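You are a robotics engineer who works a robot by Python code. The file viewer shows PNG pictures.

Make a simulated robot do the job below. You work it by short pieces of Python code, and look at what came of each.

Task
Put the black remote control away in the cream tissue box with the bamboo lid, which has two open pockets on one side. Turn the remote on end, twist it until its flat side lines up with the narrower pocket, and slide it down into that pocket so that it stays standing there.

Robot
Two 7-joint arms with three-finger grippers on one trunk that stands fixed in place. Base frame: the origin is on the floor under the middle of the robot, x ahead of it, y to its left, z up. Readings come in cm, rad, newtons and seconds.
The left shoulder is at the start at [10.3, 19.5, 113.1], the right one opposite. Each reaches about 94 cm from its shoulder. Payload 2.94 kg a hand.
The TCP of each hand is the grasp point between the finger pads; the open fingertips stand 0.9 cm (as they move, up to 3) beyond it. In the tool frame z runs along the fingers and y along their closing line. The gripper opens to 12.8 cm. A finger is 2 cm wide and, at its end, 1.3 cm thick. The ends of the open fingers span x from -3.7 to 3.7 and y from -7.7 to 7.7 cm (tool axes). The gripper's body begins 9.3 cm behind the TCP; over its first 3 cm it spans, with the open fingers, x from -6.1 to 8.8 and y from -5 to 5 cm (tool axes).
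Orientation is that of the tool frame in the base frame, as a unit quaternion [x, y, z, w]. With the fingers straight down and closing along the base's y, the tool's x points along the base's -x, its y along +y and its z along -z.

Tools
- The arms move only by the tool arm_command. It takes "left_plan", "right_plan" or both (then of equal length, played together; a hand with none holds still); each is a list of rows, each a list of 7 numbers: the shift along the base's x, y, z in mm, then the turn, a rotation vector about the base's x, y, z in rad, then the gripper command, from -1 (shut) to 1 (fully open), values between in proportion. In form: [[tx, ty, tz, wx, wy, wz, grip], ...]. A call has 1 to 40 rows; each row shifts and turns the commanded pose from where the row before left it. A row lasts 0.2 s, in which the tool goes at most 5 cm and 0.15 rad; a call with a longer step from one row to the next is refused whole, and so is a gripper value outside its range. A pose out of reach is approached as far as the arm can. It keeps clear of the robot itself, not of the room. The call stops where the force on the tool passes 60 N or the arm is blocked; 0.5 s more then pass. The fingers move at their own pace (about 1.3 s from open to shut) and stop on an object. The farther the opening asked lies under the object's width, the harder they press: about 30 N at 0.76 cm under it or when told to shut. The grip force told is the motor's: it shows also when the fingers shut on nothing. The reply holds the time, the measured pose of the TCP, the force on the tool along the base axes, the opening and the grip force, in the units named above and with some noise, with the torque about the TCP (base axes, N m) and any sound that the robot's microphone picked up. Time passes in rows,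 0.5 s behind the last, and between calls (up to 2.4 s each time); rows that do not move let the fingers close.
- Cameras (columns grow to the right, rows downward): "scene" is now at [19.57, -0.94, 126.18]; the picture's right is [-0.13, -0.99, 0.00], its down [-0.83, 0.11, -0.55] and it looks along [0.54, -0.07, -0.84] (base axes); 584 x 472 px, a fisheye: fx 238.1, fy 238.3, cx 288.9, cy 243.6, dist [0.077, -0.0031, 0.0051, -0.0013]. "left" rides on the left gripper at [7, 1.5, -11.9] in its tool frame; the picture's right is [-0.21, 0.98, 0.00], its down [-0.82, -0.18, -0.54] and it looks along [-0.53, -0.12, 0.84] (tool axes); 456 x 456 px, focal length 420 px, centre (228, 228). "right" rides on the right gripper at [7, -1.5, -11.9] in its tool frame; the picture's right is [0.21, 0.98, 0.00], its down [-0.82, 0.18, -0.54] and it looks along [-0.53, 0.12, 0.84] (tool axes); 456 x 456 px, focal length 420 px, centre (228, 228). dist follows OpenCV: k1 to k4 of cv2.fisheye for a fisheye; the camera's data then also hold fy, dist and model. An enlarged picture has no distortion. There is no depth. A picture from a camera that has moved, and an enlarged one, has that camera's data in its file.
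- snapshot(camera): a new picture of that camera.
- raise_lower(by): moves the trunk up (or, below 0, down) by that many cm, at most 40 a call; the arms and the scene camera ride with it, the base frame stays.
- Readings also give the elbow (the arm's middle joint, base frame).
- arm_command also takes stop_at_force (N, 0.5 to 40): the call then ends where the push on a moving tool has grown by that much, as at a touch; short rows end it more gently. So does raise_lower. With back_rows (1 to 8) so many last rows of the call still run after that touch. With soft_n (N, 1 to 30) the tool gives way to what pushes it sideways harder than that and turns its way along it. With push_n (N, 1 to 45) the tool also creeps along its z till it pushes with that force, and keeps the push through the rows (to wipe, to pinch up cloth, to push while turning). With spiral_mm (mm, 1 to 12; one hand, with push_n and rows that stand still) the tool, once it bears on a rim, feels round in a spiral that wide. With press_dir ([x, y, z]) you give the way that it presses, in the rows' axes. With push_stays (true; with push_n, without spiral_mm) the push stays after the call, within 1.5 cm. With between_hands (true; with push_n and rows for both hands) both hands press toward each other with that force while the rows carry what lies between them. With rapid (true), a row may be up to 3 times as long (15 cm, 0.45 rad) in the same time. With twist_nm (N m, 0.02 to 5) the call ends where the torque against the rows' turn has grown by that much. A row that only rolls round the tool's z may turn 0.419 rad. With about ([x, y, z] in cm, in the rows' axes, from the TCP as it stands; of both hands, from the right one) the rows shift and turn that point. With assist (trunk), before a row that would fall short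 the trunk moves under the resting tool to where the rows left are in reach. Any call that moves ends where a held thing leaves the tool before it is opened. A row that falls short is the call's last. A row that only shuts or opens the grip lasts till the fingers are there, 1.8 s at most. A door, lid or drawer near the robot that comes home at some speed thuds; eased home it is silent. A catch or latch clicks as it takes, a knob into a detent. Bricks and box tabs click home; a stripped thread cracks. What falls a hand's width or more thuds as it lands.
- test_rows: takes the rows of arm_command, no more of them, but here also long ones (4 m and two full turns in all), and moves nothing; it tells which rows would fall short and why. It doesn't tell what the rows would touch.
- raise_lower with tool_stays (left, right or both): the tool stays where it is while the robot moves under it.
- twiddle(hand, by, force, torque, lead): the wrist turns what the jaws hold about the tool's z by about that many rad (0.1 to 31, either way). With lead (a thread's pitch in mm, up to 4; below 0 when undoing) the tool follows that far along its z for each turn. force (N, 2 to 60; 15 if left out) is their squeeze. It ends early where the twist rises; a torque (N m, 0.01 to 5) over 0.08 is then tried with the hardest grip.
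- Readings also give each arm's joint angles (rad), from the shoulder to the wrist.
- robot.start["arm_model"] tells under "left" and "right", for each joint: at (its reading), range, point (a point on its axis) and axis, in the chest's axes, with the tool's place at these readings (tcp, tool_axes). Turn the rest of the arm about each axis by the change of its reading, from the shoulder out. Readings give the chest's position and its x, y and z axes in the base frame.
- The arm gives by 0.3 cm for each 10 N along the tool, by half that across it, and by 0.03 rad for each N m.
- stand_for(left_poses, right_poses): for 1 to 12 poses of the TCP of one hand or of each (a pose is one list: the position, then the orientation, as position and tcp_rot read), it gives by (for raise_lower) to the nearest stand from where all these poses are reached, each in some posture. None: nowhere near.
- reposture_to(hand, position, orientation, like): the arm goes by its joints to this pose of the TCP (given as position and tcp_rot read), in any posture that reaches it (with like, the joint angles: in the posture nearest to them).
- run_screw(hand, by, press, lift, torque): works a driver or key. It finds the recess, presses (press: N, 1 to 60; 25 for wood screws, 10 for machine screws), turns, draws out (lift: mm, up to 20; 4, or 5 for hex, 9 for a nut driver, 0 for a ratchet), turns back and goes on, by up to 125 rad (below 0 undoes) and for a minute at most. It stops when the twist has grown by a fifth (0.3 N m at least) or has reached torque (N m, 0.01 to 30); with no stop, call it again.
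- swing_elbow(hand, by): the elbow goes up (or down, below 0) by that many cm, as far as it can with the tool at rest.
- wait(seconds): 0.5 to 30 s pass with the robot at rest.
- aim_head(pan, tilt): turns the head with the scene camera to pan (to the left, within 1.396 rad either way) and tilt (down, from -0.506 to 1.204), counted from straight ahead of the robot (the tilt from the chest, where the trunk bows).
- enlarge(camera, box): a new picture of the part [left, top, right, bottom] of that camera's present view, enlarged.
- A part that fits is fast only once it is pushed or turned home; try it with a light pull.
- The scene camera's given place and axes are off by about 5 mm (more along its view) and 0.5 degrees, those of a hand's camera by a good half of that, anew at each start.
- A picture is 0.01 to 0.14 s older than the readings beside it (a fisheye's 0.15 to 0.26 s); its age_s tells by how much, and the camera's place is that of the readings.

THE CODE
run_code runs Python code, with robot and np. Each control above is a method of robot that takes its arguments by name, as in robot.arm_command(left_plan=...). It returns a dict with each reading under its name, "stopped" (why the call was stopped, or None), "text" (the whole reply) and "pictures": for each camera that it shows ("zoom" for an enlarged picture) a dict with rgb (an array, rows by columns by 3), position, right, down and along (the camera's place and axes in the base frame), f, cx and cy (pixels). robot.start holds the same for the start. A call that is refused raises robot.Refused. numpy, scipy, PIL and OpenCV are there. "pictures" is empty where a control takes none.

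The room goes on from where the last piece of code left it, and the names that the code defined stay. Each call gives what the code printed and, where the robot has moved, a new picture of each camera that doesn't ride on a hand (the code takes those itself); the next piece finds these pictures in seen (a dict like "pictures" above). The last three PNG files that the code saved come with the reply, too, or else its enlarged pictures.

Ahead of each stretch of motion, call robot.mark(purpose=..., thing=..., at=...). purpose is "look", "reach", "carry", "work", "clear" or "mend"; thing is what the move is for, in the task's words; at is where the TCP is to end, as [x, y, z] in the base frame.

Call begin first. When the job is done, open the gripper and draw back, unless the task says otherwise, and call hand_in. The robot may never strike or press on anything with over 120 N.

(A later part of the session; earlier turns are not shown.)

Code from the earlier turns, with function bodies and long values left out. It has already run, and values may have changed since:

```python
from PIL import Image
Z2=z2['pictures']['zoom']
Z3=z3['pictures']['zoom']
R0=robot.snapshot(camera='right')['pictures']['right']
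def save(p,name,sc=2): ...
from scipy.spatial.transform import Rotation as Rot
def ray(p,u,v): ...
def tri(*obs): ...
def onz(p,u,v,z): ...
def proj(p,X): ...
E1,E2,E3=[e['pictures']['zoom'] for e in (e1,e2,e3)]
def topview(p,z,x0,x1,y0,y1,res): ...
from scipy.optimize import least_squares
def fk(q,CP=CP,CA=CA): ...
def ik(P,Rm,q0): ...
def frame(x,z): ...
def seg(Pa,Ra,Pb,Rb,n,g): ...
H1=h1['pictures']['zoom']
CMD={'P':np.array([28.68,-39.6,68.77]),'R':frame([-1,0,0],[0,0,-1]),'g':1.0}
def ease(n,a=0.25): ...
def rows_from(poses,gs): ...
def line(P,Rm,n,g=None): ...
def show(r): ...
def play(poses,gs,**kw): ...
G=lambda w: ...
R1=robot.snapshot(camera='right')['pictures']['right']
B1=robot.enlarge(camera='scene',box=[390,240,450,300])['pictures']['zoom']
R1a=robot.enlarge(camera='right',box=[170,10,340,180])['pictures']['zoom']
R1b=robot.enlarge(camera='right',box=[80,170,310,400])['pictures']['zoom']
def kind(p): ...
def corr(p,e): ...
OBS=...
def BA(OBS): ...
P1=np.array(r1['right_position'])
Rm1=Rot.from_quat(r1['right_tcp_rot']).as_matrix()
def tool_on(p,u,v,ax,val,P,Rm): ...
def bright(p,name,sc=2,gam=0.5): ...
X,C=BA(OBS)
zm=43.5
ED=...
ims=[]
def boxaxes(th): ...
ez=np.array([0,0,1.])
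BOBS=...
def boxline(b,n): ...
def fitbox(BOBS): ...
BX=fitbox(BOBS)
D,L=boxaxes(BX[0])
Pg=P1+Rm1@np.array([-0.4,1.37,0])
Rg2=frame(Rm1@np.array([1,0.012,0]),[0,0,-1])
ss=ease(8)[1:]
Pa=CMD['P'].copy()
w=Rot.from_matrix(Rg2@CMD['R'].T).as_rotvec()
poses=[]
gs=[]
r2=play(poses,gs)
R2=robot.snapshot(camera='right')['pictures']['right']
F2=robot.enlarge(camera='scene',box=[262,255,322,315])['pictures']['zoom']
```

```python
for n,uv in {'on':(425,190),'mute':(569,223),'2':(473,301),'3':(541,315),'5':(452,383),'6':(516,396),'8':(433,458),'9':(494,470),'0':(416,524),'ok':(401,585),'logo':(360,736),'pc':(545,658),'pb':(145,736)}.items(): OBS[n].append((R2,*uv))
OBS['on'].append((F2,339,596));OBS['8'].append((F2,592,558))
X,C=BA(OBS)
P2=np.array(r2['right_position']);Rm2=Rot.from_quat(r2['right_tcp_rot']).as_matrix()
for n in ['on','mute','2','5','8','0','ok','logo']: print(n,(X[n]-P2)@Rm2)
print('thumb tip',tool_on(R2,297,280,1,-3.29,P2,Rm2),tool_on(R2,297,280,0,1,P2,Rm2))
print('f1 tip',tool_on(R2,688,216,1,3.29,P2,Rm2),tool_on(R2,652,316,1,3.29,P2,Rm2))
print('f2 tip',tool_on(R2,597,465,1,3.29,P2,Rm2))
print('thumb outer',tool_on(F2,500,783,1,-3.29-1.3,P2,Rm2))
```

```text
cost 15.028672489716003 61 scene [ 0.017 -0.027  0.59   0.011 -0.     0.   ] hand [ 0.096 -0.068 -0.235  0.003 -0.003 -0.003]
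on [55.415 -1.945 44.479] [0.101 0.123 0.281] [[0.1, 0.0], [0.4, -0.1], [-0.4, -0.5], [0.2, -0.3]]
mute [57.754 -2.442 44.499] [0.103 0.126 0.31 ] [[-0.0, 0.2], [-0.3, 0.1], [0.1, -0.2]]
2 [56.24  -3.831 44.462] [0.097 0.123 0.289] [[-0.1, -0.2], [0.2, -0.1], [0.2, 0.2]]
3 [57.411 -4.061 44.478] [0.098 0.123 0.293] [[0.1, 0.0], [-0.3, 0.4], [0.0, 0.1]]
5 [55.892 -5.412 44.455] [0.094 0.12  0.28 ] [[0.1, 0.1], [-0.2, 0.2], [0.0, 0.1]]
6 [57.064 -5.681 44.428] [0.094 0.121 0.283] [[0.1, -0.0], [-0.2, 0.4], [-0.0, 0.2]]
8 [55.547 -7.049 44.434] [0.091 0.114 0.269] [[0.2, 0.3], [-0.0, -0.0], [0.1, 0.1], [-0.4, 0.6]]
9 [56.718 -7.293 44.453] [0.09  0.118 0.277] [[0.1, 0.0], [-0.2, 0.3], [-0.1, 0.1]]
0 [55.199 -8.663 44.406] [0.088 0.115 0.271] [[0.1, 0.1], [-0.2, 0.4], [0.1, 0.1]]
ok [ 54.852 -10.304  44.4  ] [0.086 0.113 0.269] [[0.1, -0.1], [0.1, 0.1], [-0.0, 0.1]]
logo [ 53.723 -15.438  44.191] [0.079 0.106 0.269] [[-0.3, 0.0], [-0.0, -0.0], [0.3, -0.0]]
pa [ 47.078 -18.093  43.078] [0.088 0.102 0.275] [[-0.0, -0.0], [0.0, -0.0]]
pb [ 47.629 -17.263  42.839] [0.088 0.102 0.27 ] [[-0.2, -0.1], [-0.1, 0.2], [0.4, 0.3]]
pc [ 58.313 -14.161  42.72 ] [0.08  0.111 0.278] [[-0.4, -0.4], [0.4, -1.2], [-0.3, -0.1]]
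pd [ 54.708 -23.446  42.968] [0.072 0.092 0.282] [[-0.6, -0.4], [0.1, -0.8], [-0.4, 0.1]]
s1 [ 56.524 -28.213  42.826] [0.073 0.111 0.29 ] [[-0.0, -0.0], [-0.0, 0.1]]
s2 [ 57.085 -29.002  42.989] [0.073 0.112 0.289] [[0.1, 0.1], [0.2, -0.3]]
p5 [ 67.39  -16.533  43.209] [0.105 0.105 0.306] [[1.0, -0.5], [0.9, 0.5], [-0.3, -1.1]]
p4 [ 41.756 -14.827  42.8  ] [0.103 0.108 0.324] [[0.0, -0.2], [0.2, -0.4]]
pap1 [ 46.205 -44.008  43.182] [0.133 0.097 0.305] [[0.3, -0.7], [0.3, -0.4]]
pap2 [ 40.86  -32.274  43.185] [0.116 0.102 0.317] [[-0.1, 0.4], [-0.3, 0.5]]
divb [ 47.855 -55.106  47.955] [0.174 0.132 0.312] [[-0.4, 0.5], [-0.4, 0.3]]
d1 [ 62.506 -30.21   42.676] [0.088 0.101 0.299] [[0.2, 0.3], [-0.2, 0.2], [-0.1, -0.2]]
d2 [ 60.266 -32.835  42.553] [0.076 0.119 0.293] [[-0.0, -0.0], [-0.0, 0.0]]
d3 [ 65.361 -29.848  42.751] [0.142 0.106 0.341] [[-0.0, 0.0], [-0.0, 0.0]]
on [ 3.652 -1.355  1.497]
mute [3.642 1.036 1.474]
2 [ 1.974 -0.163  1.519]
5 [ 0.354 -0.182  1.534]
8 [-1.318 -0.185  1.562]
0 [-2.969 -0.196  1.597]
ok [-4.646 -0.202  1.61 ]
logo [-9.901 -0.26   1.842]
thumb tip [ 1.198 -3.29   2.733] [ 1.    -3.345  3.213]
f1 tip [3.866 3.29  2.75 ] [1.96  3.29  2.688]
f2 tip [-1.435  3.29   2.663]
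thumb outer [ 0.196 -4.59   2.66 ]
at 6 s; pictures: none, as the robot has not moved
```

```python
Pg2=CMD['P']+CMD['R']@np.array([0,-0.15,0.25])
robot.mark(purpose='reach',thing='black remote control',at=Pg2.tolist())
Pa=CMD['P'].copy()
poses=[(Pa+(Pg2-Pa)*t,CMD['R']) for t in (0.5,1,1,1,1)]
r3=play(poses,[G(5.8),G(5.0),G(4.2),G(3.4),G(3.4)])
R3=robot.snapshot(camera='right')['pictures']['right'];bright(R3,'r3.png',gam=0.7)
F3=robot.enlarge(camera='scene',box=[262,255,322,315])['pictures']['zoom'];bright(F3,'f3.png',gam=0.7)
```

```text
time_s: 6.8
left_position: [62.15, 33.25, 67.45]
left_tcp_rot: [-0.001, 1.0, 0.0, 0.0]
left_contact_force: [0.1, 0.3, -0.6]
left_mean force: [-0.17, 0.26, -0.17]
left_wrist_torque: [0.01, -0.01, 0.0]
left_opening: 12.79
left_gripper_force: 0.1
left_joint angles: [1.028, 0.932, -0.408, 1.379, 0.97, -1.562, 0.372]
left_elbow: [29.88, 43.34, 93.08]
right_position: [55.65, -5.58, 45.78]
right_tcp_rot: [0.778, 0.628, -0.001, 0.001]
right_contact_force: [-0.2, 0.0, -0.9]
right_mean force: [0.02, -0.01, 0.29]
right_wrist_torque: [-0.06, 0.0, -0.03]
right_opening: 4.61
right_gripper_force: 28.7
right_joint angles: [1.005, 0.246, -0.492, 0.998, 0.389, -1.3, 2.344]
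right_elbow: [28.1, -21.42, 81.4]
right joints allow a turn about the tool's z of: [1.222, -5.76]
trunk travel left (down, up): [-34.9, 19.8]
chest position: [6.5, -0.01, 114.15]
chest axes: [[0.8476, 0.0, -0.5306], [0.0, 1.0, 0.0], [0.5306, 0.0, 0.8476]]
head pan, tilt: [-0.131, 0.993]
at 7 s; pictures: scene, r3.png, f3.png
```

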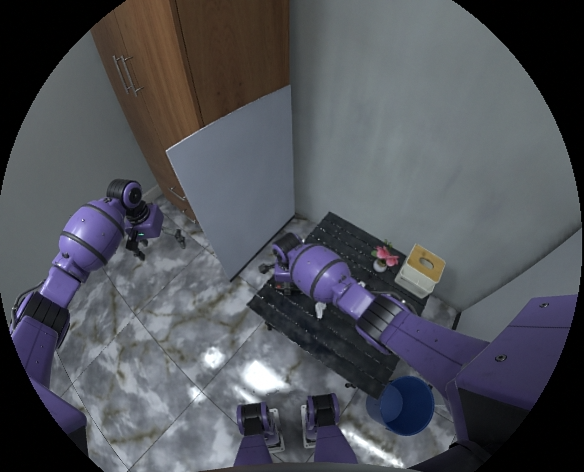

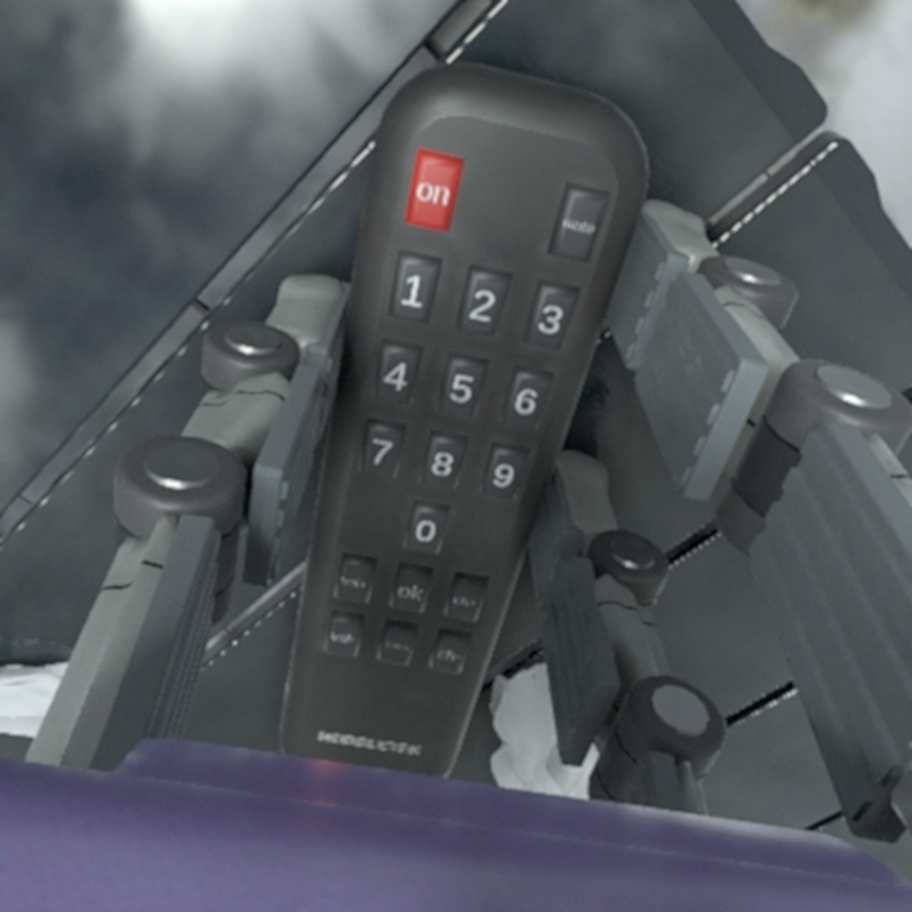

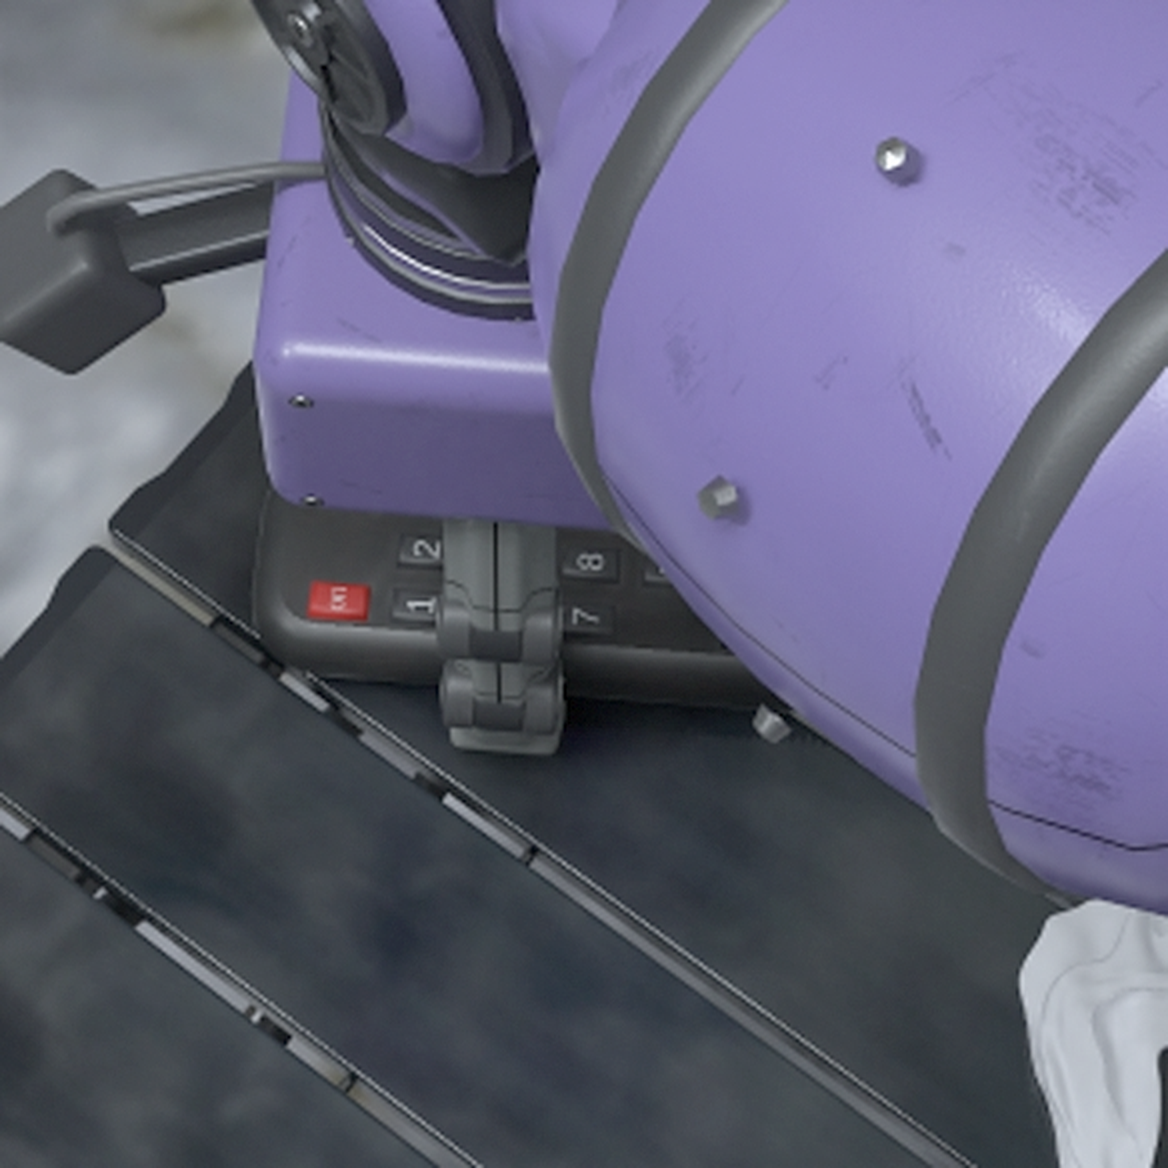

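```python
BX=fitbox([b for b in BOBS]);D,L=boxaxes(BX[0])
Ri=frame(ez,D)
Ppre=D*62+L*(-6.5)+ez*64.5;Pin=D*68.7+L*(-7)+ez*55
qg=np.array(r3['right_joint angles'])
def ik2(P,Rm,q0,q3):
    def f(q):
        p,R,_=fk(q);return np.r_[p-P,30*Rot.from_matrix(R@Rm.T).as_rotvec(),30*(q[2]-q3)]
    r=least_squares(f,q0);return r.x,r.cost
for P in (Ppre,Pin):
    q=np.array([0.246,0.391,0,1.152,1.34,0.936,2.514])
    for q3 in (-0.4,-0.2,0,0.2,0.4,0.6,0.8):
        q,c=ik2(P,Ri,q,q3);print(q,fk(q)[2][3],round(c,3))
print('flower',tri((C(Z2),110,182),(C(R0),330/2,775/2)),tri((C(Z2),155,222),(C(H1),593/2,896/2)), tri((C(Z2),195,207),(C(H1),513/2,752/2)))
```

```text
{'th': -0.798, 'dpf': 69.464, 'dlf': 72.821, 'dlb': 84.305, 'll': 4.065, 'lr': -10.179, 'ldv': -4.203, 'zp': 49.844, 'zl': 52.666, 'zdv': 48.039, 'zb': 104.239, 'dbf': 28.882} [-0.032 -0.023  0.018  0.032 -0.029  0.036 -0.004 -0.075 -0.036  0.058  0.069 -0.01   0.01   0.036  0.019  0.02  -0.012 -0.043 -0.027 -0.043 -0.041  0.023
  0.003  0.038  0.032  0.024 -0.024 -0.009  0.009 -0.006  0.     0.011 -0.005]
[ 0.089  0.714 -0.4    1.665  1.842  1.335  2.206] [ -1.471 -42.67   86.19 ] 0.0
[ 0.035  0.538 -0.2    1.662  1.689  1.14   2.166] [ -4.771 -37.953  84.097] 0.0
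[ 0.016  0.341 -0.     1.66   1.512  0.927  2.159] [ -6.795 -32.015  82.055] 0.0
[0.035 0.142 0.2   1.661 1.297 0.715 2.207] [ -7.076 -25.588  80.382] 0.0
[ 0.089 -0.038  0.4    1.665  1.012  0.529  2.347] [ -5.706 -19.584  79.272] 0.0
[ 0.172 -0.186  0.6    1.669  0.611  0.396  2.627] [ -3.212 -14.584  78.718] 0.0
[ 0.276 -0.3    0.8    1.674  0.09   0.34   3.045] [ -0.142 -10.713  78.592] 0.0
[ 0.326  0.61  -0.4    1.111  1.726  1.189  2.505] [  5.871 -38.867  81.758] 0.0
[ 0.293  0.502 -0.2    1.108  1.544  1.068  2.497] [  4.186 -36.106  80.43 ] 0.0
[ 0.282  0.387 -0.     1.108  1.341  0.944  2.516] [  3.161 -32.891  79.164] 0.0
[0.293 0.27  0.2   1.108 1.111 0.824 2.571] [  2.914 -29.433  78.059] 0.0
[0.326 0.16  0.4   1.11  0.848 0.721 2.671] [  3.459 -25.987  77.195] 0.0
[0.377 0.061 0.6   1.113 0.55  0.642 2.818] [  4.709 -22.781  76.612] 0.0
[ 0.445 -0.021  0.8    1.117  0.225  0.598  3.003] [  6.519 -19.976  76.311] 0.0
flower (array([ 57.374, -40.227,  55.389]), [0.86, 0.86]) (array([ 54.935, -43.333,  54.67 ]), [0.04, 0.04]) (array([ 55.869, -46.727,  51.993]), [1.54, 1.54])
at 7 s; pictures: none, as the robot has not moved
```

```python
def follow(poses,q):
    out=[];Pa,Ra=fk(q)[:2]
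    for Pb,Rb in poses:
        w=Rot.from_matrix(Rb@Ra.T).as_rotvec()
        for t in (0.5,1): q,e=ik(Pa+(Pb-Pa)*t,Rot.from_rotvec(w*t).as_matrix()@Ra,q)
        out.append((q.copy(),e));Pa,Ra=Pb,Rb
    return out
qe,_=ik2(Ppre,Ri,np.array([0.035,0.538,-0.2,1.662,1.689,1.14,2.166]),-0.2)
ql,_=ik(CMD['P']+ez*10,CMD['R'],qg)
TIP=np.array([-12.1,0,2.4])
ps=[]
for t in np.linspace(0,1,21):
    p,R,pts=fk(ql+(qe-ql)*t);ps.append((p,R))
o=follow(ps,ql)
for (p,R),(q,e) in zip(ps,o): print(p,p+R@TIP,R[:,2],q,round(e,2))
```

```text
[55.709 -5.67  55.698] [ 53.184 -17.503  53.299] [-0.  0. -1.] [ 0.973  0.326 -0.459  1.373  0.422 -1.603  2.413] 0.0
[55.662 -4.134 54.385] [ 53.136 -15.529  50.393] [ 0.047  0.126 -0.991] [ 0.919  0.319 -0.42   1.387  0.463 -1.476  2.381] 0.0
[55.701 -2.77  53.556] [ 53.138 -13.516  48.069] [ 0.102  0.245 -0.964] [ 0.864  0.309 -0.381  1.401  0.509 -1.351  2.349] 0.0
[55.854 -1.677 53.177] [ 53.243 -11.595  46.323] [ 0.164  0.352 -0.922] [ 0.81   0.298 -0.34   1.415  0.559 -1.23   2.314] 0.0
[56.133 -0.949 53.198] [53.485 -9.894 45.128] [ 0.234  0.443 -0.865] [ 0.757  0.286 -0.298  1.429  0.614 -1.111  2.278] 0.0
[56.53  -0.666 53.558] [53.883 -8.534 44.434] [ 0.313  0.515 -0.798] [ 0.705  0.273 -0.257  1.443  0.676 -0.996  2.239] 0.0
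[57.02  -0.895 54.188] [54.432 -7.624 44.179] [ 0.398  0.565 -0.723] [ 0.654  0.259 -0.217  1.457  0.745 -0.883  2.196] 0.0
[57.562 -1.684 55.015] [55.104 -7.256 44.288] [ 0.487  0.591 -0.642] [ 0.604  0.246 -0.178  1.471  0.822 -0.772  2.15 ] 0.0
[58.097 -3.062 55.966] [55.851 -7.503 44.68 ] [ 0.579  0.592 -0.561] [ 0.556  0.235 -0.142  1.486  0.91  -0.662  2.099] 0.0
[58.555 -5.035 56.977] [56.605 -8.412 45.275] [ 0.67   0.566 -0.48 ] [ 0.509  0.226 -0.11   1.5    1.012 -0.552  2.039] 0.0
[58.857 -7.588 57.987] [ 57.283 -10.005  45.994] [ 0.756  0.516 -0.403] [ 0.462  0.221 -0.082  1.515  1.133 -0.441  1.965] 0.0
[ 58.921 -10.686  58.95 ] [ 57.788 -12.278  46.771] [ 0.833  0.442 -0.332] [ 0.417  0.218 -0.058  1.529  1.292 -0.329  1.857] 0.0
[ 58.662 -14.272  59.833] [ 58.02  -15.198  47.55 ] [ 0.899  0.346 -0.268] [ 0.371  0.179  0.006  1.544  1.51  -0.263  1.652] 0.01
[ 58.003 -18.269  60.616] [ 57.876 -18.706  48.29 ] [ 0.949  0.232 -0.213] [ 0.337  0.066  0.152  1.559  1.688 -0.289  1.416] 0.0
[ 56.876 -22.585  61.295] [ 57.26  -22.72   48.967] [ 0.981  0.103 -0.165] [ 0.323 -0.05   0.307  1.576  1.811 -0.33   1.24 ] 0.0
[ 55.227 -27.117  61.88 ] [ 56.086 -27.135  49.575] [ 0.991 -0.036 -0.126] [ 0.327 -0.151  0.457  1.593  1.91  -0.365  1.104] 0.0
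[ 53.02  -31.75   62.394] [ 54.288 -31.831  50.124] [ 0.979 -0.181 -0.093] [ 0.345 -0.237  0.605  1.611  2.    -0.393  0.99 ] 0.0
[ 50.238 -36.365  62.869] [ 51.817 -36.674  50.639] [ 0.943 -0.326 -0.066] [ 0.377 -0.309  0.755  1.63   2.087 -0.413  0.89 ] 0.0
[ 46.887 -40.845  63.347] [ 48.652 -41.521  51.158] [ 0.883 -0.467 -0.043] [ 0.421 -0.366  0.907  1.648  2.174 -0.426  0.796] 0.0
[ 42.996 -45.071  63.875] [ 44.799 -46.229  51.728] [ 0.801 -0.598 -0.022] [ 0.458 -0.401  1.034  1.666  2.303 -0.421  0.675] 0.0
[ 38.617 -48.938  64.5  ] [ 40.293 -50.656  52.401] [ 0.698 -0.716  0.   ] [ 0.436 -0.401  1.063  1.681  2.609 -0.38   0.413] 0.01
at 7 s; pictures: none, as the robot has not moved
```

```python
def liftpath(Pm,Rm,n):
    Pa=CMD['P'];w=Rot.from_matrix(Rm@CMD['R'].T).as_rotvec()
    c1=Pa+ez*12;c2=Pa+(Pm-Pa)*np.array([.45,.4,1.0]);ps=[]
    for t in ease(n,0.2)[1:]:
        p=(1-t)**3*Pa+3*(1-t)**2*t*c1+3*(1-t)*t*t*c2+t**3*Pm
        u=max(0,(t-0.12)/0.88);k=(u*u/0.5 if u<0.25 else u-0.125)/0.875
        ps.append((p,Rot.from_rotvec(w*k).as_matrix()@CMD['R']))
    return ps
wtot=Rot.from_matrix(Ri@CMD['R'].T).as_rotvec()
for Pm,fr in [(np.array([47,-20,65.]),0.4),(np.array([45,-22,65.]),0.5)]:
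    Rm_=Rot.from_rotvec(wtot*fr).as_matrix()@CMD['R']
    ps=liftpath(Pm,Rm_,15);o=follow(ps,qg)
    for (p,R),(q,e) in list(zip(ps,o))[::2]: print(p,p+R@TIP,q,round(e,2))
    qm=o[-1][0];print('--')
    for t in np.linspace(0,1,11):
        p,R,pts=fk(qm+(qe-qm)*t);tp=p+R@TIP;print(p,'tip dlz',np.array([tp@D,tp@L,tp[2]]),R[:,2],pts[3],pts[5])
    rows=np.array(rows_from(ps,[CMD['g']]*len(ps)));print(np.linalg.norm(rows[:,:3],axis=1).max(),np.linalg.norm(rows[:,3:6],axis=1).max())
    print(robot.test_rows(right_plan=rows.tolist())['text'])
```

```text
[55.703 -5.678 46.419] [ 53.178 -17.511  44.019] [ 0.999  0.256 -0.49   1.038  0.393 -1.327  2.346] 0.0
[55.453 -6.049 50.78 ] [ 52.912 -17.877  48.368] [ 0.966  0.301 -0.476  1.23   0.403 -1.466  2.381] 0.0
[54.696 -7.195 55.312] [ 51.585 -18.787  52.464] [ 0.884  0.353 -0.44   1.48   0.378 -1.553  2.472] 0.0
[53.507 -9.046 59.048] [ 49.402 -20.034  55.229] [ 0.756  0.391 -0.39   1.732  0.295 -1.55   2.604] 0.0
[ 51.953 -11.536  61.927] [ 47.077 -21.752  57.024] [ 0.618  0.414 -0.341  1.933  0.195 -1.499  2.715] 0.0
[ 50.103 -14.602  63.893] [ 44.726 -23.914  57.848] [ 0.465  0.422 -0.291  2.082  0.081 -1.393  2.814] 0.0
[ 48.063 -18.113  64.878] [ 42.476 -26.444  57.698] [ 0.3    0.411 -0.237  2.172 -0.038 -1.227  2.91 ] 0.0
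[ 47. -20.  65.] [ 41.416 -27.827  57.272] [ 0.217  0.396 -0.206  2.193 -0.1   -1.122  2.962] 0.0
--
[ 47. -20.  65.] tip dlz [48.834 10.239 57.272] [ 0.662 -0.04  -0.749] [  0.614 -32.848  79.679] [ 31.248 -19.066  82.812]
[ 47.703 -16.13   64.235] tip dlz [47.165 15.027 55.032] [ 0.702  0.161 -0.693] [  0.036 -33.389  80.045] [ 30.983 -19.972  80.727]
[ 48.215 -13.409  64.603] tip dlz [45.571 19.191 54.066] [ 0.741  0.317 -0.591] [ -0.534 -33.924  80.429] [ 30.567 -20.971  78.662]
[ 48.808 -12.312  65.789] tip dlz [44.813 22.421 54.261] [ 0.79   0.409 -0.456] [ -1.097 -34.452  80.83 ] [ 30.    -22.059  76.632]
[ 49.551 -13.149  67.317] tip dlz [45.449 24.373 55.222] [ 0.852  0.424 -0.308] [ -1.651 -34.973  81.248] [ 29.283 -23.234  74.65 ]
[ 50.281 -16.02   68.666] tip dlz [47.698 24.674 56.385] [ 0.919  0.356 -0.171] [ -2.196 -35.488  81.683] [ 28.417 -24.493  72.73 ]
[ 50.617 -20.793  69.394] tip dlz [51.355 22.953 57.172] [ 0.975  0.212 -0.063] [ -2.732 -35.995  82.135] [ 27.407 -25.832  70.884]
[ 50.052 -27.102  69.239] tip dlz [55.808 18.923 57.155] [1.    0.006 0.004] [ -3.258 -36.495  82.602] [ 26.256 -27.246  69.125]
[ 48.074 -34.379  68.186] tip dlz [60.144 12.488 56.184] [ 0.971 -0.237  0.03 ] [ -3.773 -36.989  83.085] [ 24.968 -28.732  67.466]
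[ 44.305 -41.913  66.465] tip dlz [63.324  3.835 54.439] [ 0.872 -0.489  0.023] [ -4.278 -37.474  83.584] [ 23.551 -30.283  65.917]
[ 38.617 -48.938  64.5  ] tip dlz [64.4   -6.499 52.401] [ 0.698 -0.716  0.   ] [ -4.771 -37.953  84.097] [ 22.009 -31.895  64.491]
24.8044856210087 0.09939497254814483
every row is in reach
[55.702 -5.679 46.419] [ 53.177 -17.512  44.019] [ 0.999  0.256 -0.49   1.038  0.393 -1.327  2.346] 0.0
[55.394 -6.102 50.78 ] [ 52.849 -17.928  48.365] [ 0.963  0.302 -0.476  1.234  0.402 -1.466  2.381] 0.0
[54.464 -7.408 55.312] [ 51.213 -18.932  52.346] [ 0.865  0.357 -0.436  1.505  0.365 -1.542  2.489] 0.0
[53.001 -9.517 59.048] [ 48.58  -20.235  54.835] [ 0.705  0.39  -0.382  1.78   0.247 -1.506  2.648] 0.0
[ 51.09  -12.355  61.927] [ 45.869 -22.022  56.318] [ 0.534  0.4   -0.332  1.988  0.1   -1.41   2.786] 0.0
[ 48.816 -15.848  63.893] [ 43.238 -24.294  56.841] [ 0.346  0.383 -0.281  2.126 -0.069 -1.244  2.918] 0.0
[ 46.307 -19.85   64.878] [ 40.833 -27.003  56.449] [ 0.146  0.281 -0.19   2.185 -0.24  -0.995  3.002] 0.0
[ 45. -22.  65.] [ 39.74  -28.508  55.936] [ 0.052  0.177 -0.116  2.184 -0.298 -0.832  3.002] 0.0
--
[ 45. -22.  65.] tip dlz [48.152  8.564 55.937] [ 0.771 -0.121 -0.625] [ -6.41  -25.854  80.12 ] [ 26.647 -19.118  79.871]
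[ 46.179 -18.286  64.746] tip dlz [47.068 13.631 54.523] [ 0.826  0.064 -0.56 ] [ -6.341 -27.123  80.346] [ 26.514 -19.808  78.06 ]
[ 46.923 -15.844  65.418] tip dlz [46.103 17.765 54.226] [ 0.867  0.201 -0.457] [ -6.251 -28.384  80.611] [ 26.294 -20.623  76.277]
[ 47.483 -15.04   66.672] tip dlz [45.862 20.686 54.825] [ 0.903  0.274 -0.331] [ -6.14  -29.634  80.916] [ 25.991 -21.566  74.534]
[ 47.973 -16.051  68.073] tip dlz [46.768 22.158 55.91 ] [ 0.94   0.277 -0.201] [ -6.008 -30.871  81.259] [ 25.61  -22.641  72.844]
[ 48.337 -18.871  69.186] tip dlz [48.96  21.977 56.982] [ 0.974  0.209 -0.086] [ -5.854 -32.095  81.64 ] [ 25.156 -23.85   71.218]
[ 48.357 -23.312  69.667] tip dlz [52.256 19.97  57.573] [ 0.997  0.079 -0.   ] [ -5.679 -33.303  82.059] [ 24.635 -25.194  69.669]
[ 47.706 -29.034  69.332] tip dlz [56.173 16.027 57.362] [ 0.994 -0.099  0.047] [ -5.483 -34.495  82.514] [ 24.053 -26.673  68.209]
[ 46.029 -35.575  68.195] tip dlz [60.016 10.147 56.267] [ 0.95  -0.306  0.056] [ -5.266 -35.668  83.007] [ 23.417 -28.284  66.852]
[ 43.043 -42.399  66.465] tip dlz [62.999  2.506 54.473] [ 0.853 -0.52   0.036] [ -5.029 -36.821  83.534] [ 22.733 -30.026  65.608]
[ 38.617 -48.938  64.5  ] tip dlz [64.4   -6.499 52.401] [ 0.698 -0.716  0.   ] [ -4.771 -37.953  84.097] [ 22.009 -31.895  64.491]
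24.889527830266754 0.12424371568518093
every row is in reach
at 7 s; pictures: scene
```

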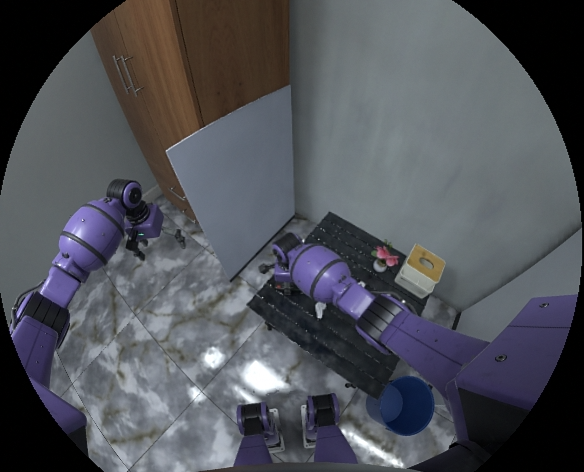

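```python
Ppre=D*61.5+L*(-7.0)+ez*65.0
qe,_=ik2(Ppre,Ri,np.array([0.035,0.538,-0.2,1.662,1.689,1.14,2.166]),0.0);print(qe)
for Pm in [np.array([49,-6.5,61.]),np.array([47,-7,61.])]:
    Rm_=Rot.from_rotvec([0.12,-0.05,0]).as_matrix()@CMD['R']
    ps=liftpath(Pm,Rm_,9);o=follow(ps,qg)
    qm=o[-1][0];print('--',qm)
    for t in np.linspace(0,1,16):
        p,R,pts=fk(qm+(qe-qm)*t);tp=p+R@TIP;u=(Ppre-Pm)/np.linalg.norm(Ppre-Pm)
        print(p,'tip',tp,'dlz',np.array([tp@D,tp@L,tp[2]]),round(np.linalg.norm(np.cross(p-Pm,u)),1))
for uv in [(65,195),(100,213),(120,235),(150,253),(185,245)]:
    p=onz(C(Z2),*uv,54);print(p,p@D,p@L)
```

```text
[-0.007  0.342 -0.     1.686  1.516  0.928  2.154]
-- [ 0.766  0.401 -0.4    1.801  0.473 -1.698  2.467]
[49.  -6.5 61. ] tip [ 46.633 -17.953  57.079] dlz [45.404 20.866 57.079] 0.0
[49.421 -4.292 60.029] tip [ 47.048 -14.917  54.23 ] dlz [43.52  23.283 54.23 ] 0.8
[50.042 -2.527 59.684] tip [ 47.617 -12.032  52.207] dlz [41.851 25.703 52.207] 0.9
[50.897 -1.395 59.867] tip [48.428 -9.56  50.958] dlz [40.646 28.009 50.958] 0.8
[51.969 -1.063 60.45 ] tip [49.518 -7.751 50.38 ] dlz [40.112 30.053 50.38 ] 1.5
[53.186 -1.66  61.285] tip [50.863 -6.827 50.329] dlz [40.388 31.661 50.329] 2.9
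[54.427 -3.268 62.227] tip [52.368 -6.963 50.641] dlz [41.536 32.644 50.641] 4.7
[55.527 -5.914 63.142] tip [53.878 -8.274 51.148] dlz [43.529 32.81  51.148] 6.6
[56.292 -9.564 63.922] tip [ 55.183 -10.807  51.701] dlz [46.254 31.977 51.701] 8.3
[ 56.514 -14.123  64.499] tip [ 56.04  -14.526  52.18 ] dlz [49.515 29.995 52.18 ] 9.7
[ 55.991 -19.437  64.845] tip [ 56.191 -19.318  52.512] dlz [53.053 26.759 52.512] 10.4
[ 54.546 -25.298  64.978] tip [ 55.392 -24.991  52.676] dlz [56.558 22.227 52.676] 10.4
[ 52.05  -31.457  64.958] tip [ 53.436 -31.287  52.702] dlz [59.702 16.432 52.702] 9.4
[ 48.431 -37.64   64.877] tip [ 50.176 -37.895  52.668] dlz [62.159  9.486 52.668] 7.4
[ 43.692 -43.557  64.85 ] tip [ 45.55  -44.467  52.69 ] dlz [63.637  1.585 52.69 ] 4.3
[ 37.91  -48.929  65.   ] tip [ 39.586 -50.647  52.901] dlz [63.9   -6.999 52.901] 0.0
-- [ 0.718  0.413 -0.405  1.862  0.466 -1.706  2.48 ]
[47. -7. 61.] tip [ 44.633 -18.453  57.079] dlz [44.367 19.085 57.079] 0.0
[47.528 -4.729 60.11 ] tip [ 45.157 -15.357  54.315] dlz [42.515 21.622 54.315] 0.7
[48.263 -2.897 59.834] tip [ 45.84  -12.407  52.361] dlz [40.879 24.169 52.361] 0.8
[49.24  -1.696 60.075] tip [46.772 -9.866 51.169] dlz [39.709 26.61  51.169] 1.1
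[50.44  -1.292 60.705] tip [47.991 -7.984 50.637] dlz [39.213 28.797 50.637] 2.2
[51.796 -1.817 61.58 ] tip [49.474 -6.984 50.624] dlz [39.532 30.556 50.624] 3.8
[53.185 -3.357 62.554] tip [51.127 -7.047 50.965] dlz [40.731 31.696 50.965] 5.6
[54.442 -5.943 63.49 ] tip [52.795 -8.293 51.494] dlz [42.787 32.022 51.494] 7.6
[55.37  -9.544 64.281] tip [ 54.266 -10.77   52.058] dlz [45.588 31.346 52.058] 9.3
[ 55.756 -14.067  64.856] tip [ 55.293 -14.45   52.536] dlz [48.939 29.513 52.536] 10.6
[ 55.396 -19.361  65.184] tip [ 55.612 -19.22   52.852] dlz [52.578 26.413 52.852] 11.3
[ 54.106 -25.217  65.283] tip [ 54.972 -24.89   52.984] dlz [56.192 21.997 52.984] 11.1
[ 51.751 -31.387  65.212] tip [ 53.159 -31.199  52.959] dlz [59.446 16.295 52.959] 10.0
[ 48.256 -37.589  65.061] tip [ 50.021 -37.833  52.856] dlz [62.006  9.418 52.856] 7.8
[ 43.617 -43.532  64.949] tip [ 45.488 -44.437  52.791] dlz [63.572  1.562 52.791] 4.5
[ 37.91  -48.929  65.   ] tip [ 39.586 -50.647  52.901] dlz [63.9   -6.999 52.901] 0.0
[ 58.21  -38.332  54.   ] 68.07850225244002 14.933845324359936
[ 56.484 -40.25   54.   ] 68.24758620109554 12.359744416959199
[ 54.626 -40.989  54.   ] 67.48005330717653 10.512941629800176
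[ 53.016 -42.503  54.   ] 67.44040272657607 8.30321462835221
[ 53.294 -45.114  54.   ] 69.50482590133622 6.679408355319834
at 7 s; pictures: none, as the robot has not moved
```

```python
Ppre=D*59.5+L*(-7.2)+ez*66.0
qe,_=ik2(Ppre,Ri,qe,-0.05);print(qe)
robot.mark(purpose='carry',thing='black remote control',at=Ppre.tolist())
Pm=np.array([48,-7,61.]);Rm_=Rot.from_rotvec([0.12,-0.05,0]).as_matrix()@CMD['R']
ps=liftpath(Pm,Rm_,9)
r4=robot.arm_command(right_plan=rows_from(ps,[CMD['g']]*9));CMD.update(P=Pm,R=Rm_);show(r4)
if r4['stopped'] is None and abs(r4['right_opening']-4.61)<0.15:
    try:
        r5=robot.reposture_to(hand='right',position=Ppre.tolist(),orientation=Rot.from_matrix(Ri).as_quat().tolist(),like=qe.tolist())
        CMD.update(P=Ppre,R=Ri);print(r5['text'])
    except robot.Refused as e: print('refused',e)
R5=robot.snapshot(camera='right')['pictures']['right'];bright(R5,'r5.png',gam=0.7)
F5=robot.enlarge(camera='scene',box=[380,235,470,325])['pictures']['zoom'];bright(F5,'f5.png',gam=0.7)
```

```text
[-0.053  0.363 -0.05   1.75   1.541  0.982  2.131]
stopped None
time_s 9.1
right_position [47.85, -6.86, 60.98]
right_tcp_rot [0.776, 0.628, 0.057, -0.03]
right_contact_force [0.7, 0.0, -1.0]
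right_wrist_torque [-0.01, 0.03, 0.02]
right_opening 4.57
right_gripper_force 28.4
right_joint angles [0.74, 0.419, -0.408, 1.836, 0.476, -1.695, 2.478]
right_elbow [20.18, -29.98, 79.11]
chest position [6.52, -0.01, 114.09]
refused it found no way there; nothing moved
at 9 s; pictures: scene, r5.png, f5.png
```

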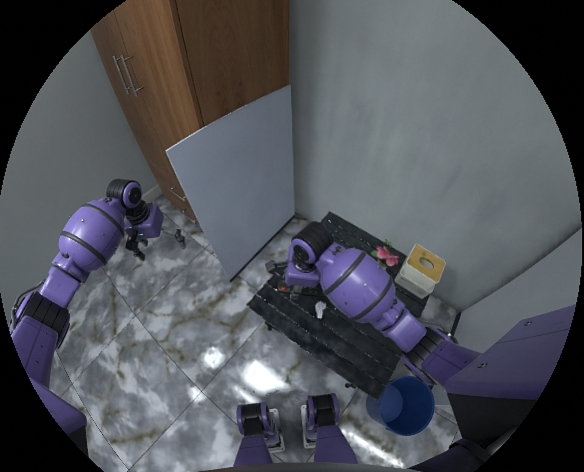

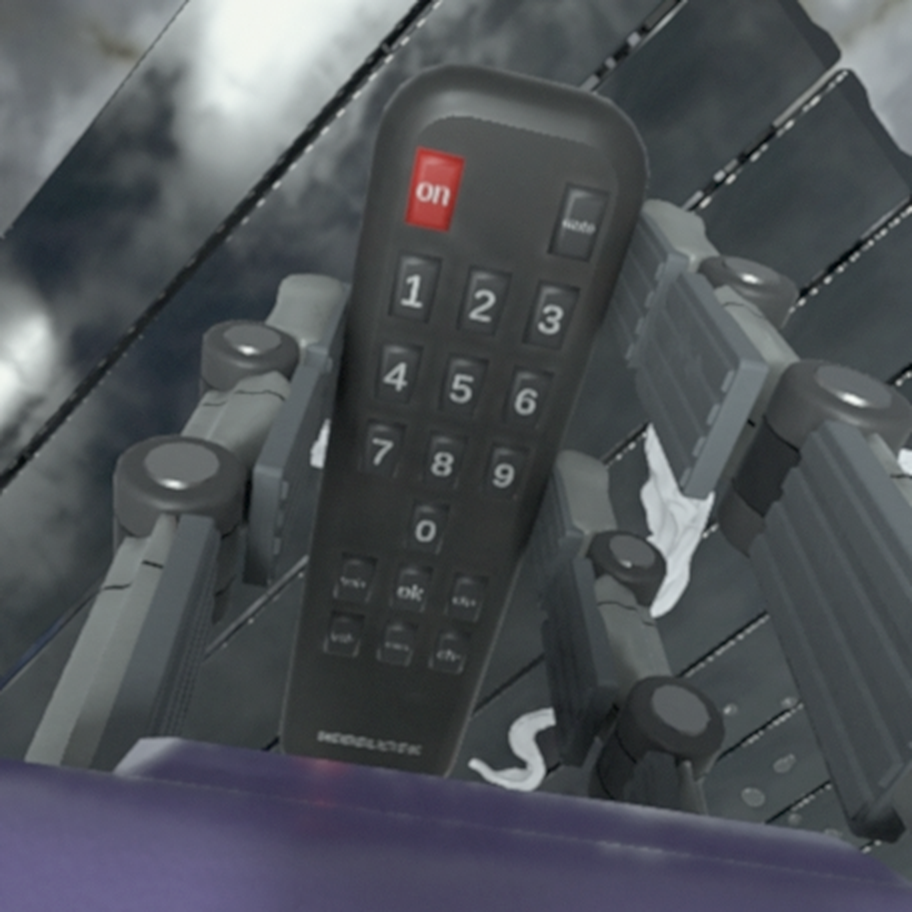

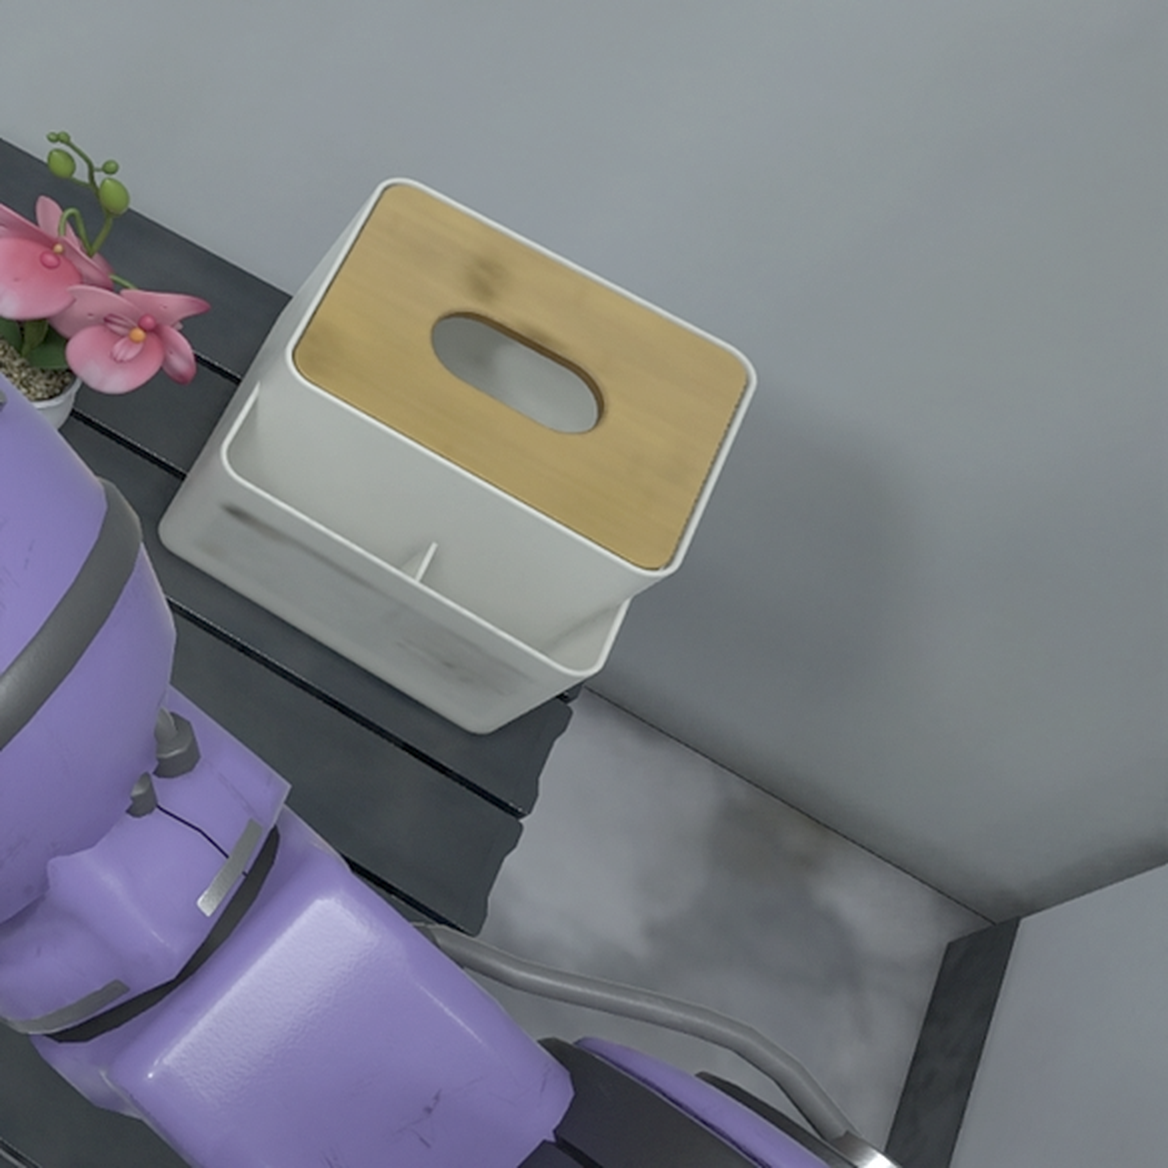

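```python
qm=np.array(r4['right_joint angles'])
qi=Rot.from_matrix(Ri).as_quat().tolist()
print(robot.stand_for(right_poses=[Ppre.tolist()+qi,Pin.tolist()+qi])['text'])
ps,gs=line(Ppre,Ri,24)
print('straight',robot.test_rows(right_plan=rows_from(ps,gs))['text'])
for (p,R),(q,e) in list(zip(ps,follow(ps,qm)))[1::2]: print(p,p+R@TIP,q,round(e,2),fk(q)[2][3])
for q3 in (-0.5,-0.25,0,0.3):
    qq,_=ik2(Ppre,Ri,qe,q3)
    ps=[fk(qm+(qq-qm)*t)[:2] for t in ease(26)[1:]]
    print(q3,qq,fk(qq)[2][3],robot.test_rows(right_plan=rows_from(ps,[CMD['g']]*26))['text'])
```

```text
by: -10.0
straight right hand would fall short: row 16, 17, 18, 19, 20, 21, 22, 23 (row 16: the arm would meet the robot's body; short by 1.1 cm and 0.07 rad; another posture of the arm reaches the last pose; with assist the robot looks for a place from which the rows are in reach)
[47.696 -8.061 61.131] [ 44.999 -19.35   56.955] [ 0.694  0.433 -0.386  1.884  0.454 -1.662  2.502] 0.0 [ 18.569 -30.878  79.126]
[ 46.867 -10.959  61.487] [ 43.364 -21.712  56.562] [ 0.561  0.46  -0.331  2.     0.379 -1.547  2.564] 0.0 [ 13.799 -32.929  78.944]
[ 45.734 -14.917  61.974] [ 41.397 -24.756  55.928] [ 0.376  0.468 -0.252  2.111  0.268 -1.355  2.641] 0.0 [  6.968 -34.464  79.364]
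[ 44.551 -19.051  62.483] [ 39.717 -27.76   55.206] [ 0.192  0.431 -0.166  2.171  0.15  -1.117  2.72 ] 0.0 [ -0.024 -34.203  80.41 ]
[ 43.368 -23.185  62.991] [ 38.446 -30.65   54.495] [ 0.038  0.344 -0.077  2.178  0.038 -0.855  2.799] 0.0 [ -6.054 -31.859  81.641]
[ 42.186 -27.318  63.5  ] [ 37.589 -33.503  53.867] [-0.068  0.213  0.022  2.143 -0.051 -0.589  2.874] 0.0 [-10.288 -27.652  82.557]
[ 41.003 -31.452  64.009] [ 37.128 -36.392  53.39 ] [-0.115  0.057  0.138  2.079 -0.102 -0.335  2.936] 0.0 [-12.157 -22.4    82.86 ]
[ 39.82  -35.586  64.517] [ 37.02  -39.393  53.123] [-0.101 -0.094  0.274  2.    -0.106 -0.109  2.983] 0.0 [-11.672 -17.324  82.541]
[ 38.637 -39.719  65.026] [ 37.2   -42.572  53.111] [-0.034 -0.217  0.428  1.916 -0.052  0.079  3.002] 0.0 [ -9.431 -13.342  81.762]
[ 37.504 -43.678  65.513] [ 37.569 -45.837  53.368] [ 0.065 -0.294  0.582  1.836  0.043  0.221  3.002] 0.0 [ -6.364 -10.905  80.781]
[ 36.675 -46.576  65.869] [ 37.913 -48.386  53.73 ] [ 0.154 -0.328  0.697  1.782  0.123  0.304  3.002] 0.0 [-3.768 -9.829 80.005]
[ 36.371 -47.636  66.   ] [ 38.046 -49.355  53.9  ] [ 0.189 -0.336  0.74   1.763  0.153  0.33   3.002] 0.0 [-2.757 -9.557 79.722]
-0.5 [ 0.066  0.794 -0.5    1.757  1.89   1.459  2.204] [ -1.497 -44.695  88.069] every row is in reach
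-0.25 [-0.022  0.573 -0.25   1.751  1.71   1.21   2.145] [ -6.399 -38.97   85.577] every row is in reach
0 [-0.054  0.308  0.     1.749  1.494  0.923  2.135] [ -9.358 -30.933  83.023] every row is in reach
0.3 [-0.009 -0.007  0.3    1.752  1.138  0.591  2.26 ] [ -8.852 -20.562  80.781] every row is in reach
at 9 s; pictures: scene
```

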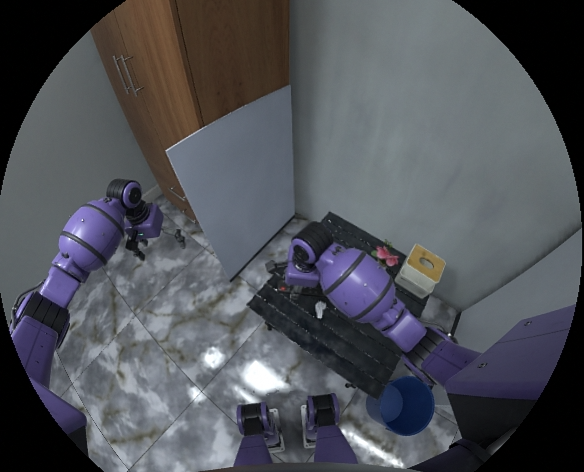

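```python
Pab=D*68.7+L*(-7.2)+ez*65.5;Pin=D*68.7+L*(-7.2)+ez*54.8;Pout=D*59+L*(-7.2)+ez*58
for q3 in (-0.6,-0.4,-0.2,0,0.3):
    qq,_=ik2(Ppre,Ri,qe,q3)
    ps=[fk(qm+(qq-qm)*t)[:2] for t in ease(26)[1:]]+[(Pab,Ri),(Pin,Ri),(Pout,Ri)]
    print(q3,qq,robot.test_rows(right_plan=rows_from(ps,[CMD['g']]*29))['text'])
    print('  mine',follow(ps,qm)[-4][0])
qq,_=ik2(Ppre,Ri,qe,-0.4)
for t in np.linspace(0,1,16):
    p,R,pts=fk(qm+(qq-qm)*t);tp=p+R@TIP;u=(Ppre-Pm)/np.linalg.norm(Ppre-Pm)
    print(p,'tip dlz',np.array([tp@D,tp@L,tp[2]]),round(np.linalg.norm(np.cross(p-Pm,u)),1),pts[3],round(pts[3]@L,1))
for P in (Ppre,Pab,Pin): print(robot.stand_for(right_poses=[P.tolist()+qi])['text'])
```

```text
-0.6 [ 0.113  0.865 -0.6    1.759  1.954  1.543  2.235] every row is in reach
  mine [ 0.279 -0.401  0.894  1.763  2.862 -0.336  0.234]
-0.4 [ 0.025  0.713 -0.4    1.754  1.821  1.365  2.176] every row is in reach
  mine [ 0.279 -0.401  0.894  1.763  2.862 -0.336  0.234]
-0.2 [-0.033  0.523 -0.2    1.751  1.671  1.155  2.138] every row is in reach
  mine [ 0.279 -0.401  0.894  1.763  2.862 -0.336  0.234]
0 [-0.054  0.308  0.     1.749  1.494  0.923  2.135] every row is in reach
  mine [ 0.279 -0.401  0.894  1.763  2.862 -0.336  0.234]
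0.3 [-0.009 -0.007  0.3    1.752  1.138  0.591  2.26 ] every row is in reach
  mine [ 0.019 -0.083  0.383  1.754  1.004  0.515  2.339]
[47.944 -6.994 60.942] tip dlz [45.045 19.78  57.023] 0.1 [ 20.147 -29.99   79.289] -6.5
[48.19  -4.478 59.923] tip dlz [43.026 22.5   54.014] 0.9 [ 18.491 -31.041  79.161] -8.4
[48.497 -2.331 59.677] tip dlz [40.986 25.164 51.984] 1.1 [ 16.821 -32.067  79.129] -10.3
[48.969 -0.788 60.097] tip dlz [39.258 27.663 50.891] 0.8 [ 15.141 -33.067  79.194] -12.2
[49.663 -0.057 61.019] tip dlz [38.139 29.866 50.613] 0.9 [ 13.459 -34.04   79.356] -14.1
[50.569 -0.3   62.251] tip dlz [37.859 31.619 50.964] 2.2 [ 11.779 -34.985  79.614] -16.0
[51.608 -1.628 63.583] tip dlz [38.552 32.747 51.717] 3.8 [ 10.109 -35.901  79.968] -17.8
[52.635 -4.084 64.825] tip dlz [40.244 33.058 52.634] 5.6 [  8.454 -36.787  80.416] -19.6
[53.45  -7.641 65.818] tip dlz [42.841 32.364 53.497] 7.3 [  6.819 -37.641  80.957] -21.4
[ 53.822 -12.201  66.466] tip dlz [46.146 30.494 54.141] 8.6 [  5.211 -38.465  81.588] -23.1
[ 53.508 -17.595  66.737] tip dlz [49.863 27.319 54.469] 9.4 [  3.635 -39.256  82.307] -24.8
[ 52.293 -23.59   66.676] tip dlz [53.637 22.775 54.474] 9.5 [  2.096 -40.014  83.111] -26.4
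[ 50.01  -29.907  66.394] tip dlz [57.08  16.882 54.236] 8.7 [  0.6   -40.74   83.997] -28.0
[ 46.573 -36.235  66.055] tip dlz [59.813  9.757 53.913] 6.9 [ -0.848 -41.432  84.963] -29.5
[ 41.989 -42.248  65.856] tip dlz [61.504  1.623 53.72 ] 4.0 [ -2.244 -42.092  86.003] -31.0
[ 36.371 -47.636  66.   ] tip dlz [61.9   -7.199 53.901] 0.0 [ -3.583 -42.718  87.115] -32.4
by: 0.0
by: 0.0
by: -10.0
at 9 s; pictures: scene
```

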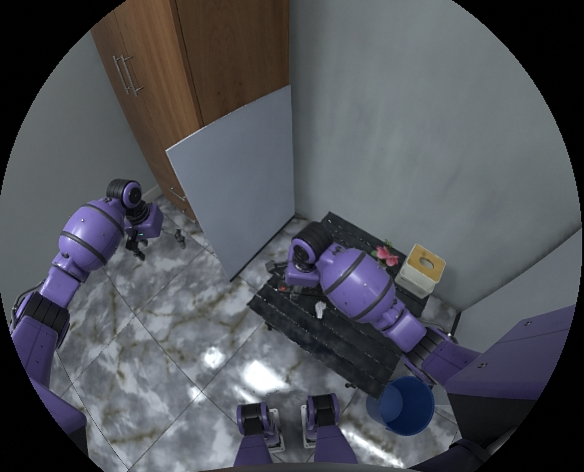

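```python
Ppre=D*61.5+L*(-7.2)+ez*65.5
qq,_=ik2(Ppre,Ri,qe,0.25)
ps=[fk(qm+(qq-qm)*t)[:2] for t in ease(26)[1:]];ps[-1]=(Ppre,Ri)
o=follow(ps,qm);print(o[-1][0])
tips=np.array([[(p+R@TIP)@D,(p+R@TIP)@L,(p+R@TIP)[2]] for p,R in ps]);print('min z',tips[:,2].min(),'flower gap',np.min(np.hypot(tips[:,0]-67.4,tips[:,1]-8.3)))
t=robot.test_rows(right_plan=rows_from(ps+[(Pab,Ri),(Pin,Ri),(Pout,Ri)],[CMD['g']]*29))['text'];print(t)
rows=np.array(rows_from(ps,[CMD['g']]*26));print(np.linalg.norm(rows[:,:3],axis=1).max(),np.linalg.norm(rows[:,3:6],axis=1).max())
if t=='every row is in reach' and tips[:,2].min()>48 and o[-1][0][5]>0.2 and np.linalg.norm(rows[:,3:6],axis=1).max()<0.15:
    robot.mark(purpose='carry',thing='black remote control',at=Ppre.tolist())
    r5=play(ps,[CMD['g']]*26)
    R5=robot.snapshot(camera='right')['pictures']['right'];bright(R5,'r5.png',gam=0.7)
    F5=robot.enlarge(camera='scene',box=[380,235,470,325])['pictures']['zoom'];bright(F5,'f5.png',gam=0.7)
```

```text
[0.038 0.01  0.338 1.709 1.134 0.568 2.271]
min z 51.233436741169356 flower gap 4.588247098867065
every row is in reach
49.486308900383214 0.1400278009114079
time_s: 11.3
left_position: [62.14, 33.24, 67.46]
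left_tcp_rot: [-0.001, 1.0, 0.0, 0.0]
left_contact_force: [0.1, -0.6, -0.3]
left_wrist_torque: [0.01, -0.02, -0.02]
left_opening: 12.79
left_gripper_force: 0.0
left_joint angles: [1.028, 0.932, -0.408, 1.379, 0.97, -1.562, 0.37]
left_elbow: [29.88, 43.34, 93.08]
right_position: [53.77, -2.48, 62.03]
right_tcp_rot: [0.798, 0.436, 0.383, -0.162]
right_contact_force: [-0.4, -0.3, -0.5]
right_wrist_torque: [0.04, -0.04, 0.0]
right_opening: 3.52
right_gripper_force: 0.0
right_joint angles: [0.499, 0.278, -0.161, 1.791, 0.726, -0.96, 2.347]
right_elbow: [10.81, -27.62, 77.41]
right joints allow a turn about the tool's z of: [1.222, -5.934]
trunk travel left (down, up): [-34.9, 19.8]
chest position: [6.49, -0.02, 114.15]
chest axes: [[0.8477, 0.0001, -0.5305], [-0.0001, 1.0, 0.0001], [0.5305, 0.0, 0.8477]]
head pan, tilt: [-0.131, 0.993]
stopped in row 10 (right hand): the held thing left the tool; the commanded pose is now the measured one
at 11 s; pictures: scene, r5.png, f5.png
```

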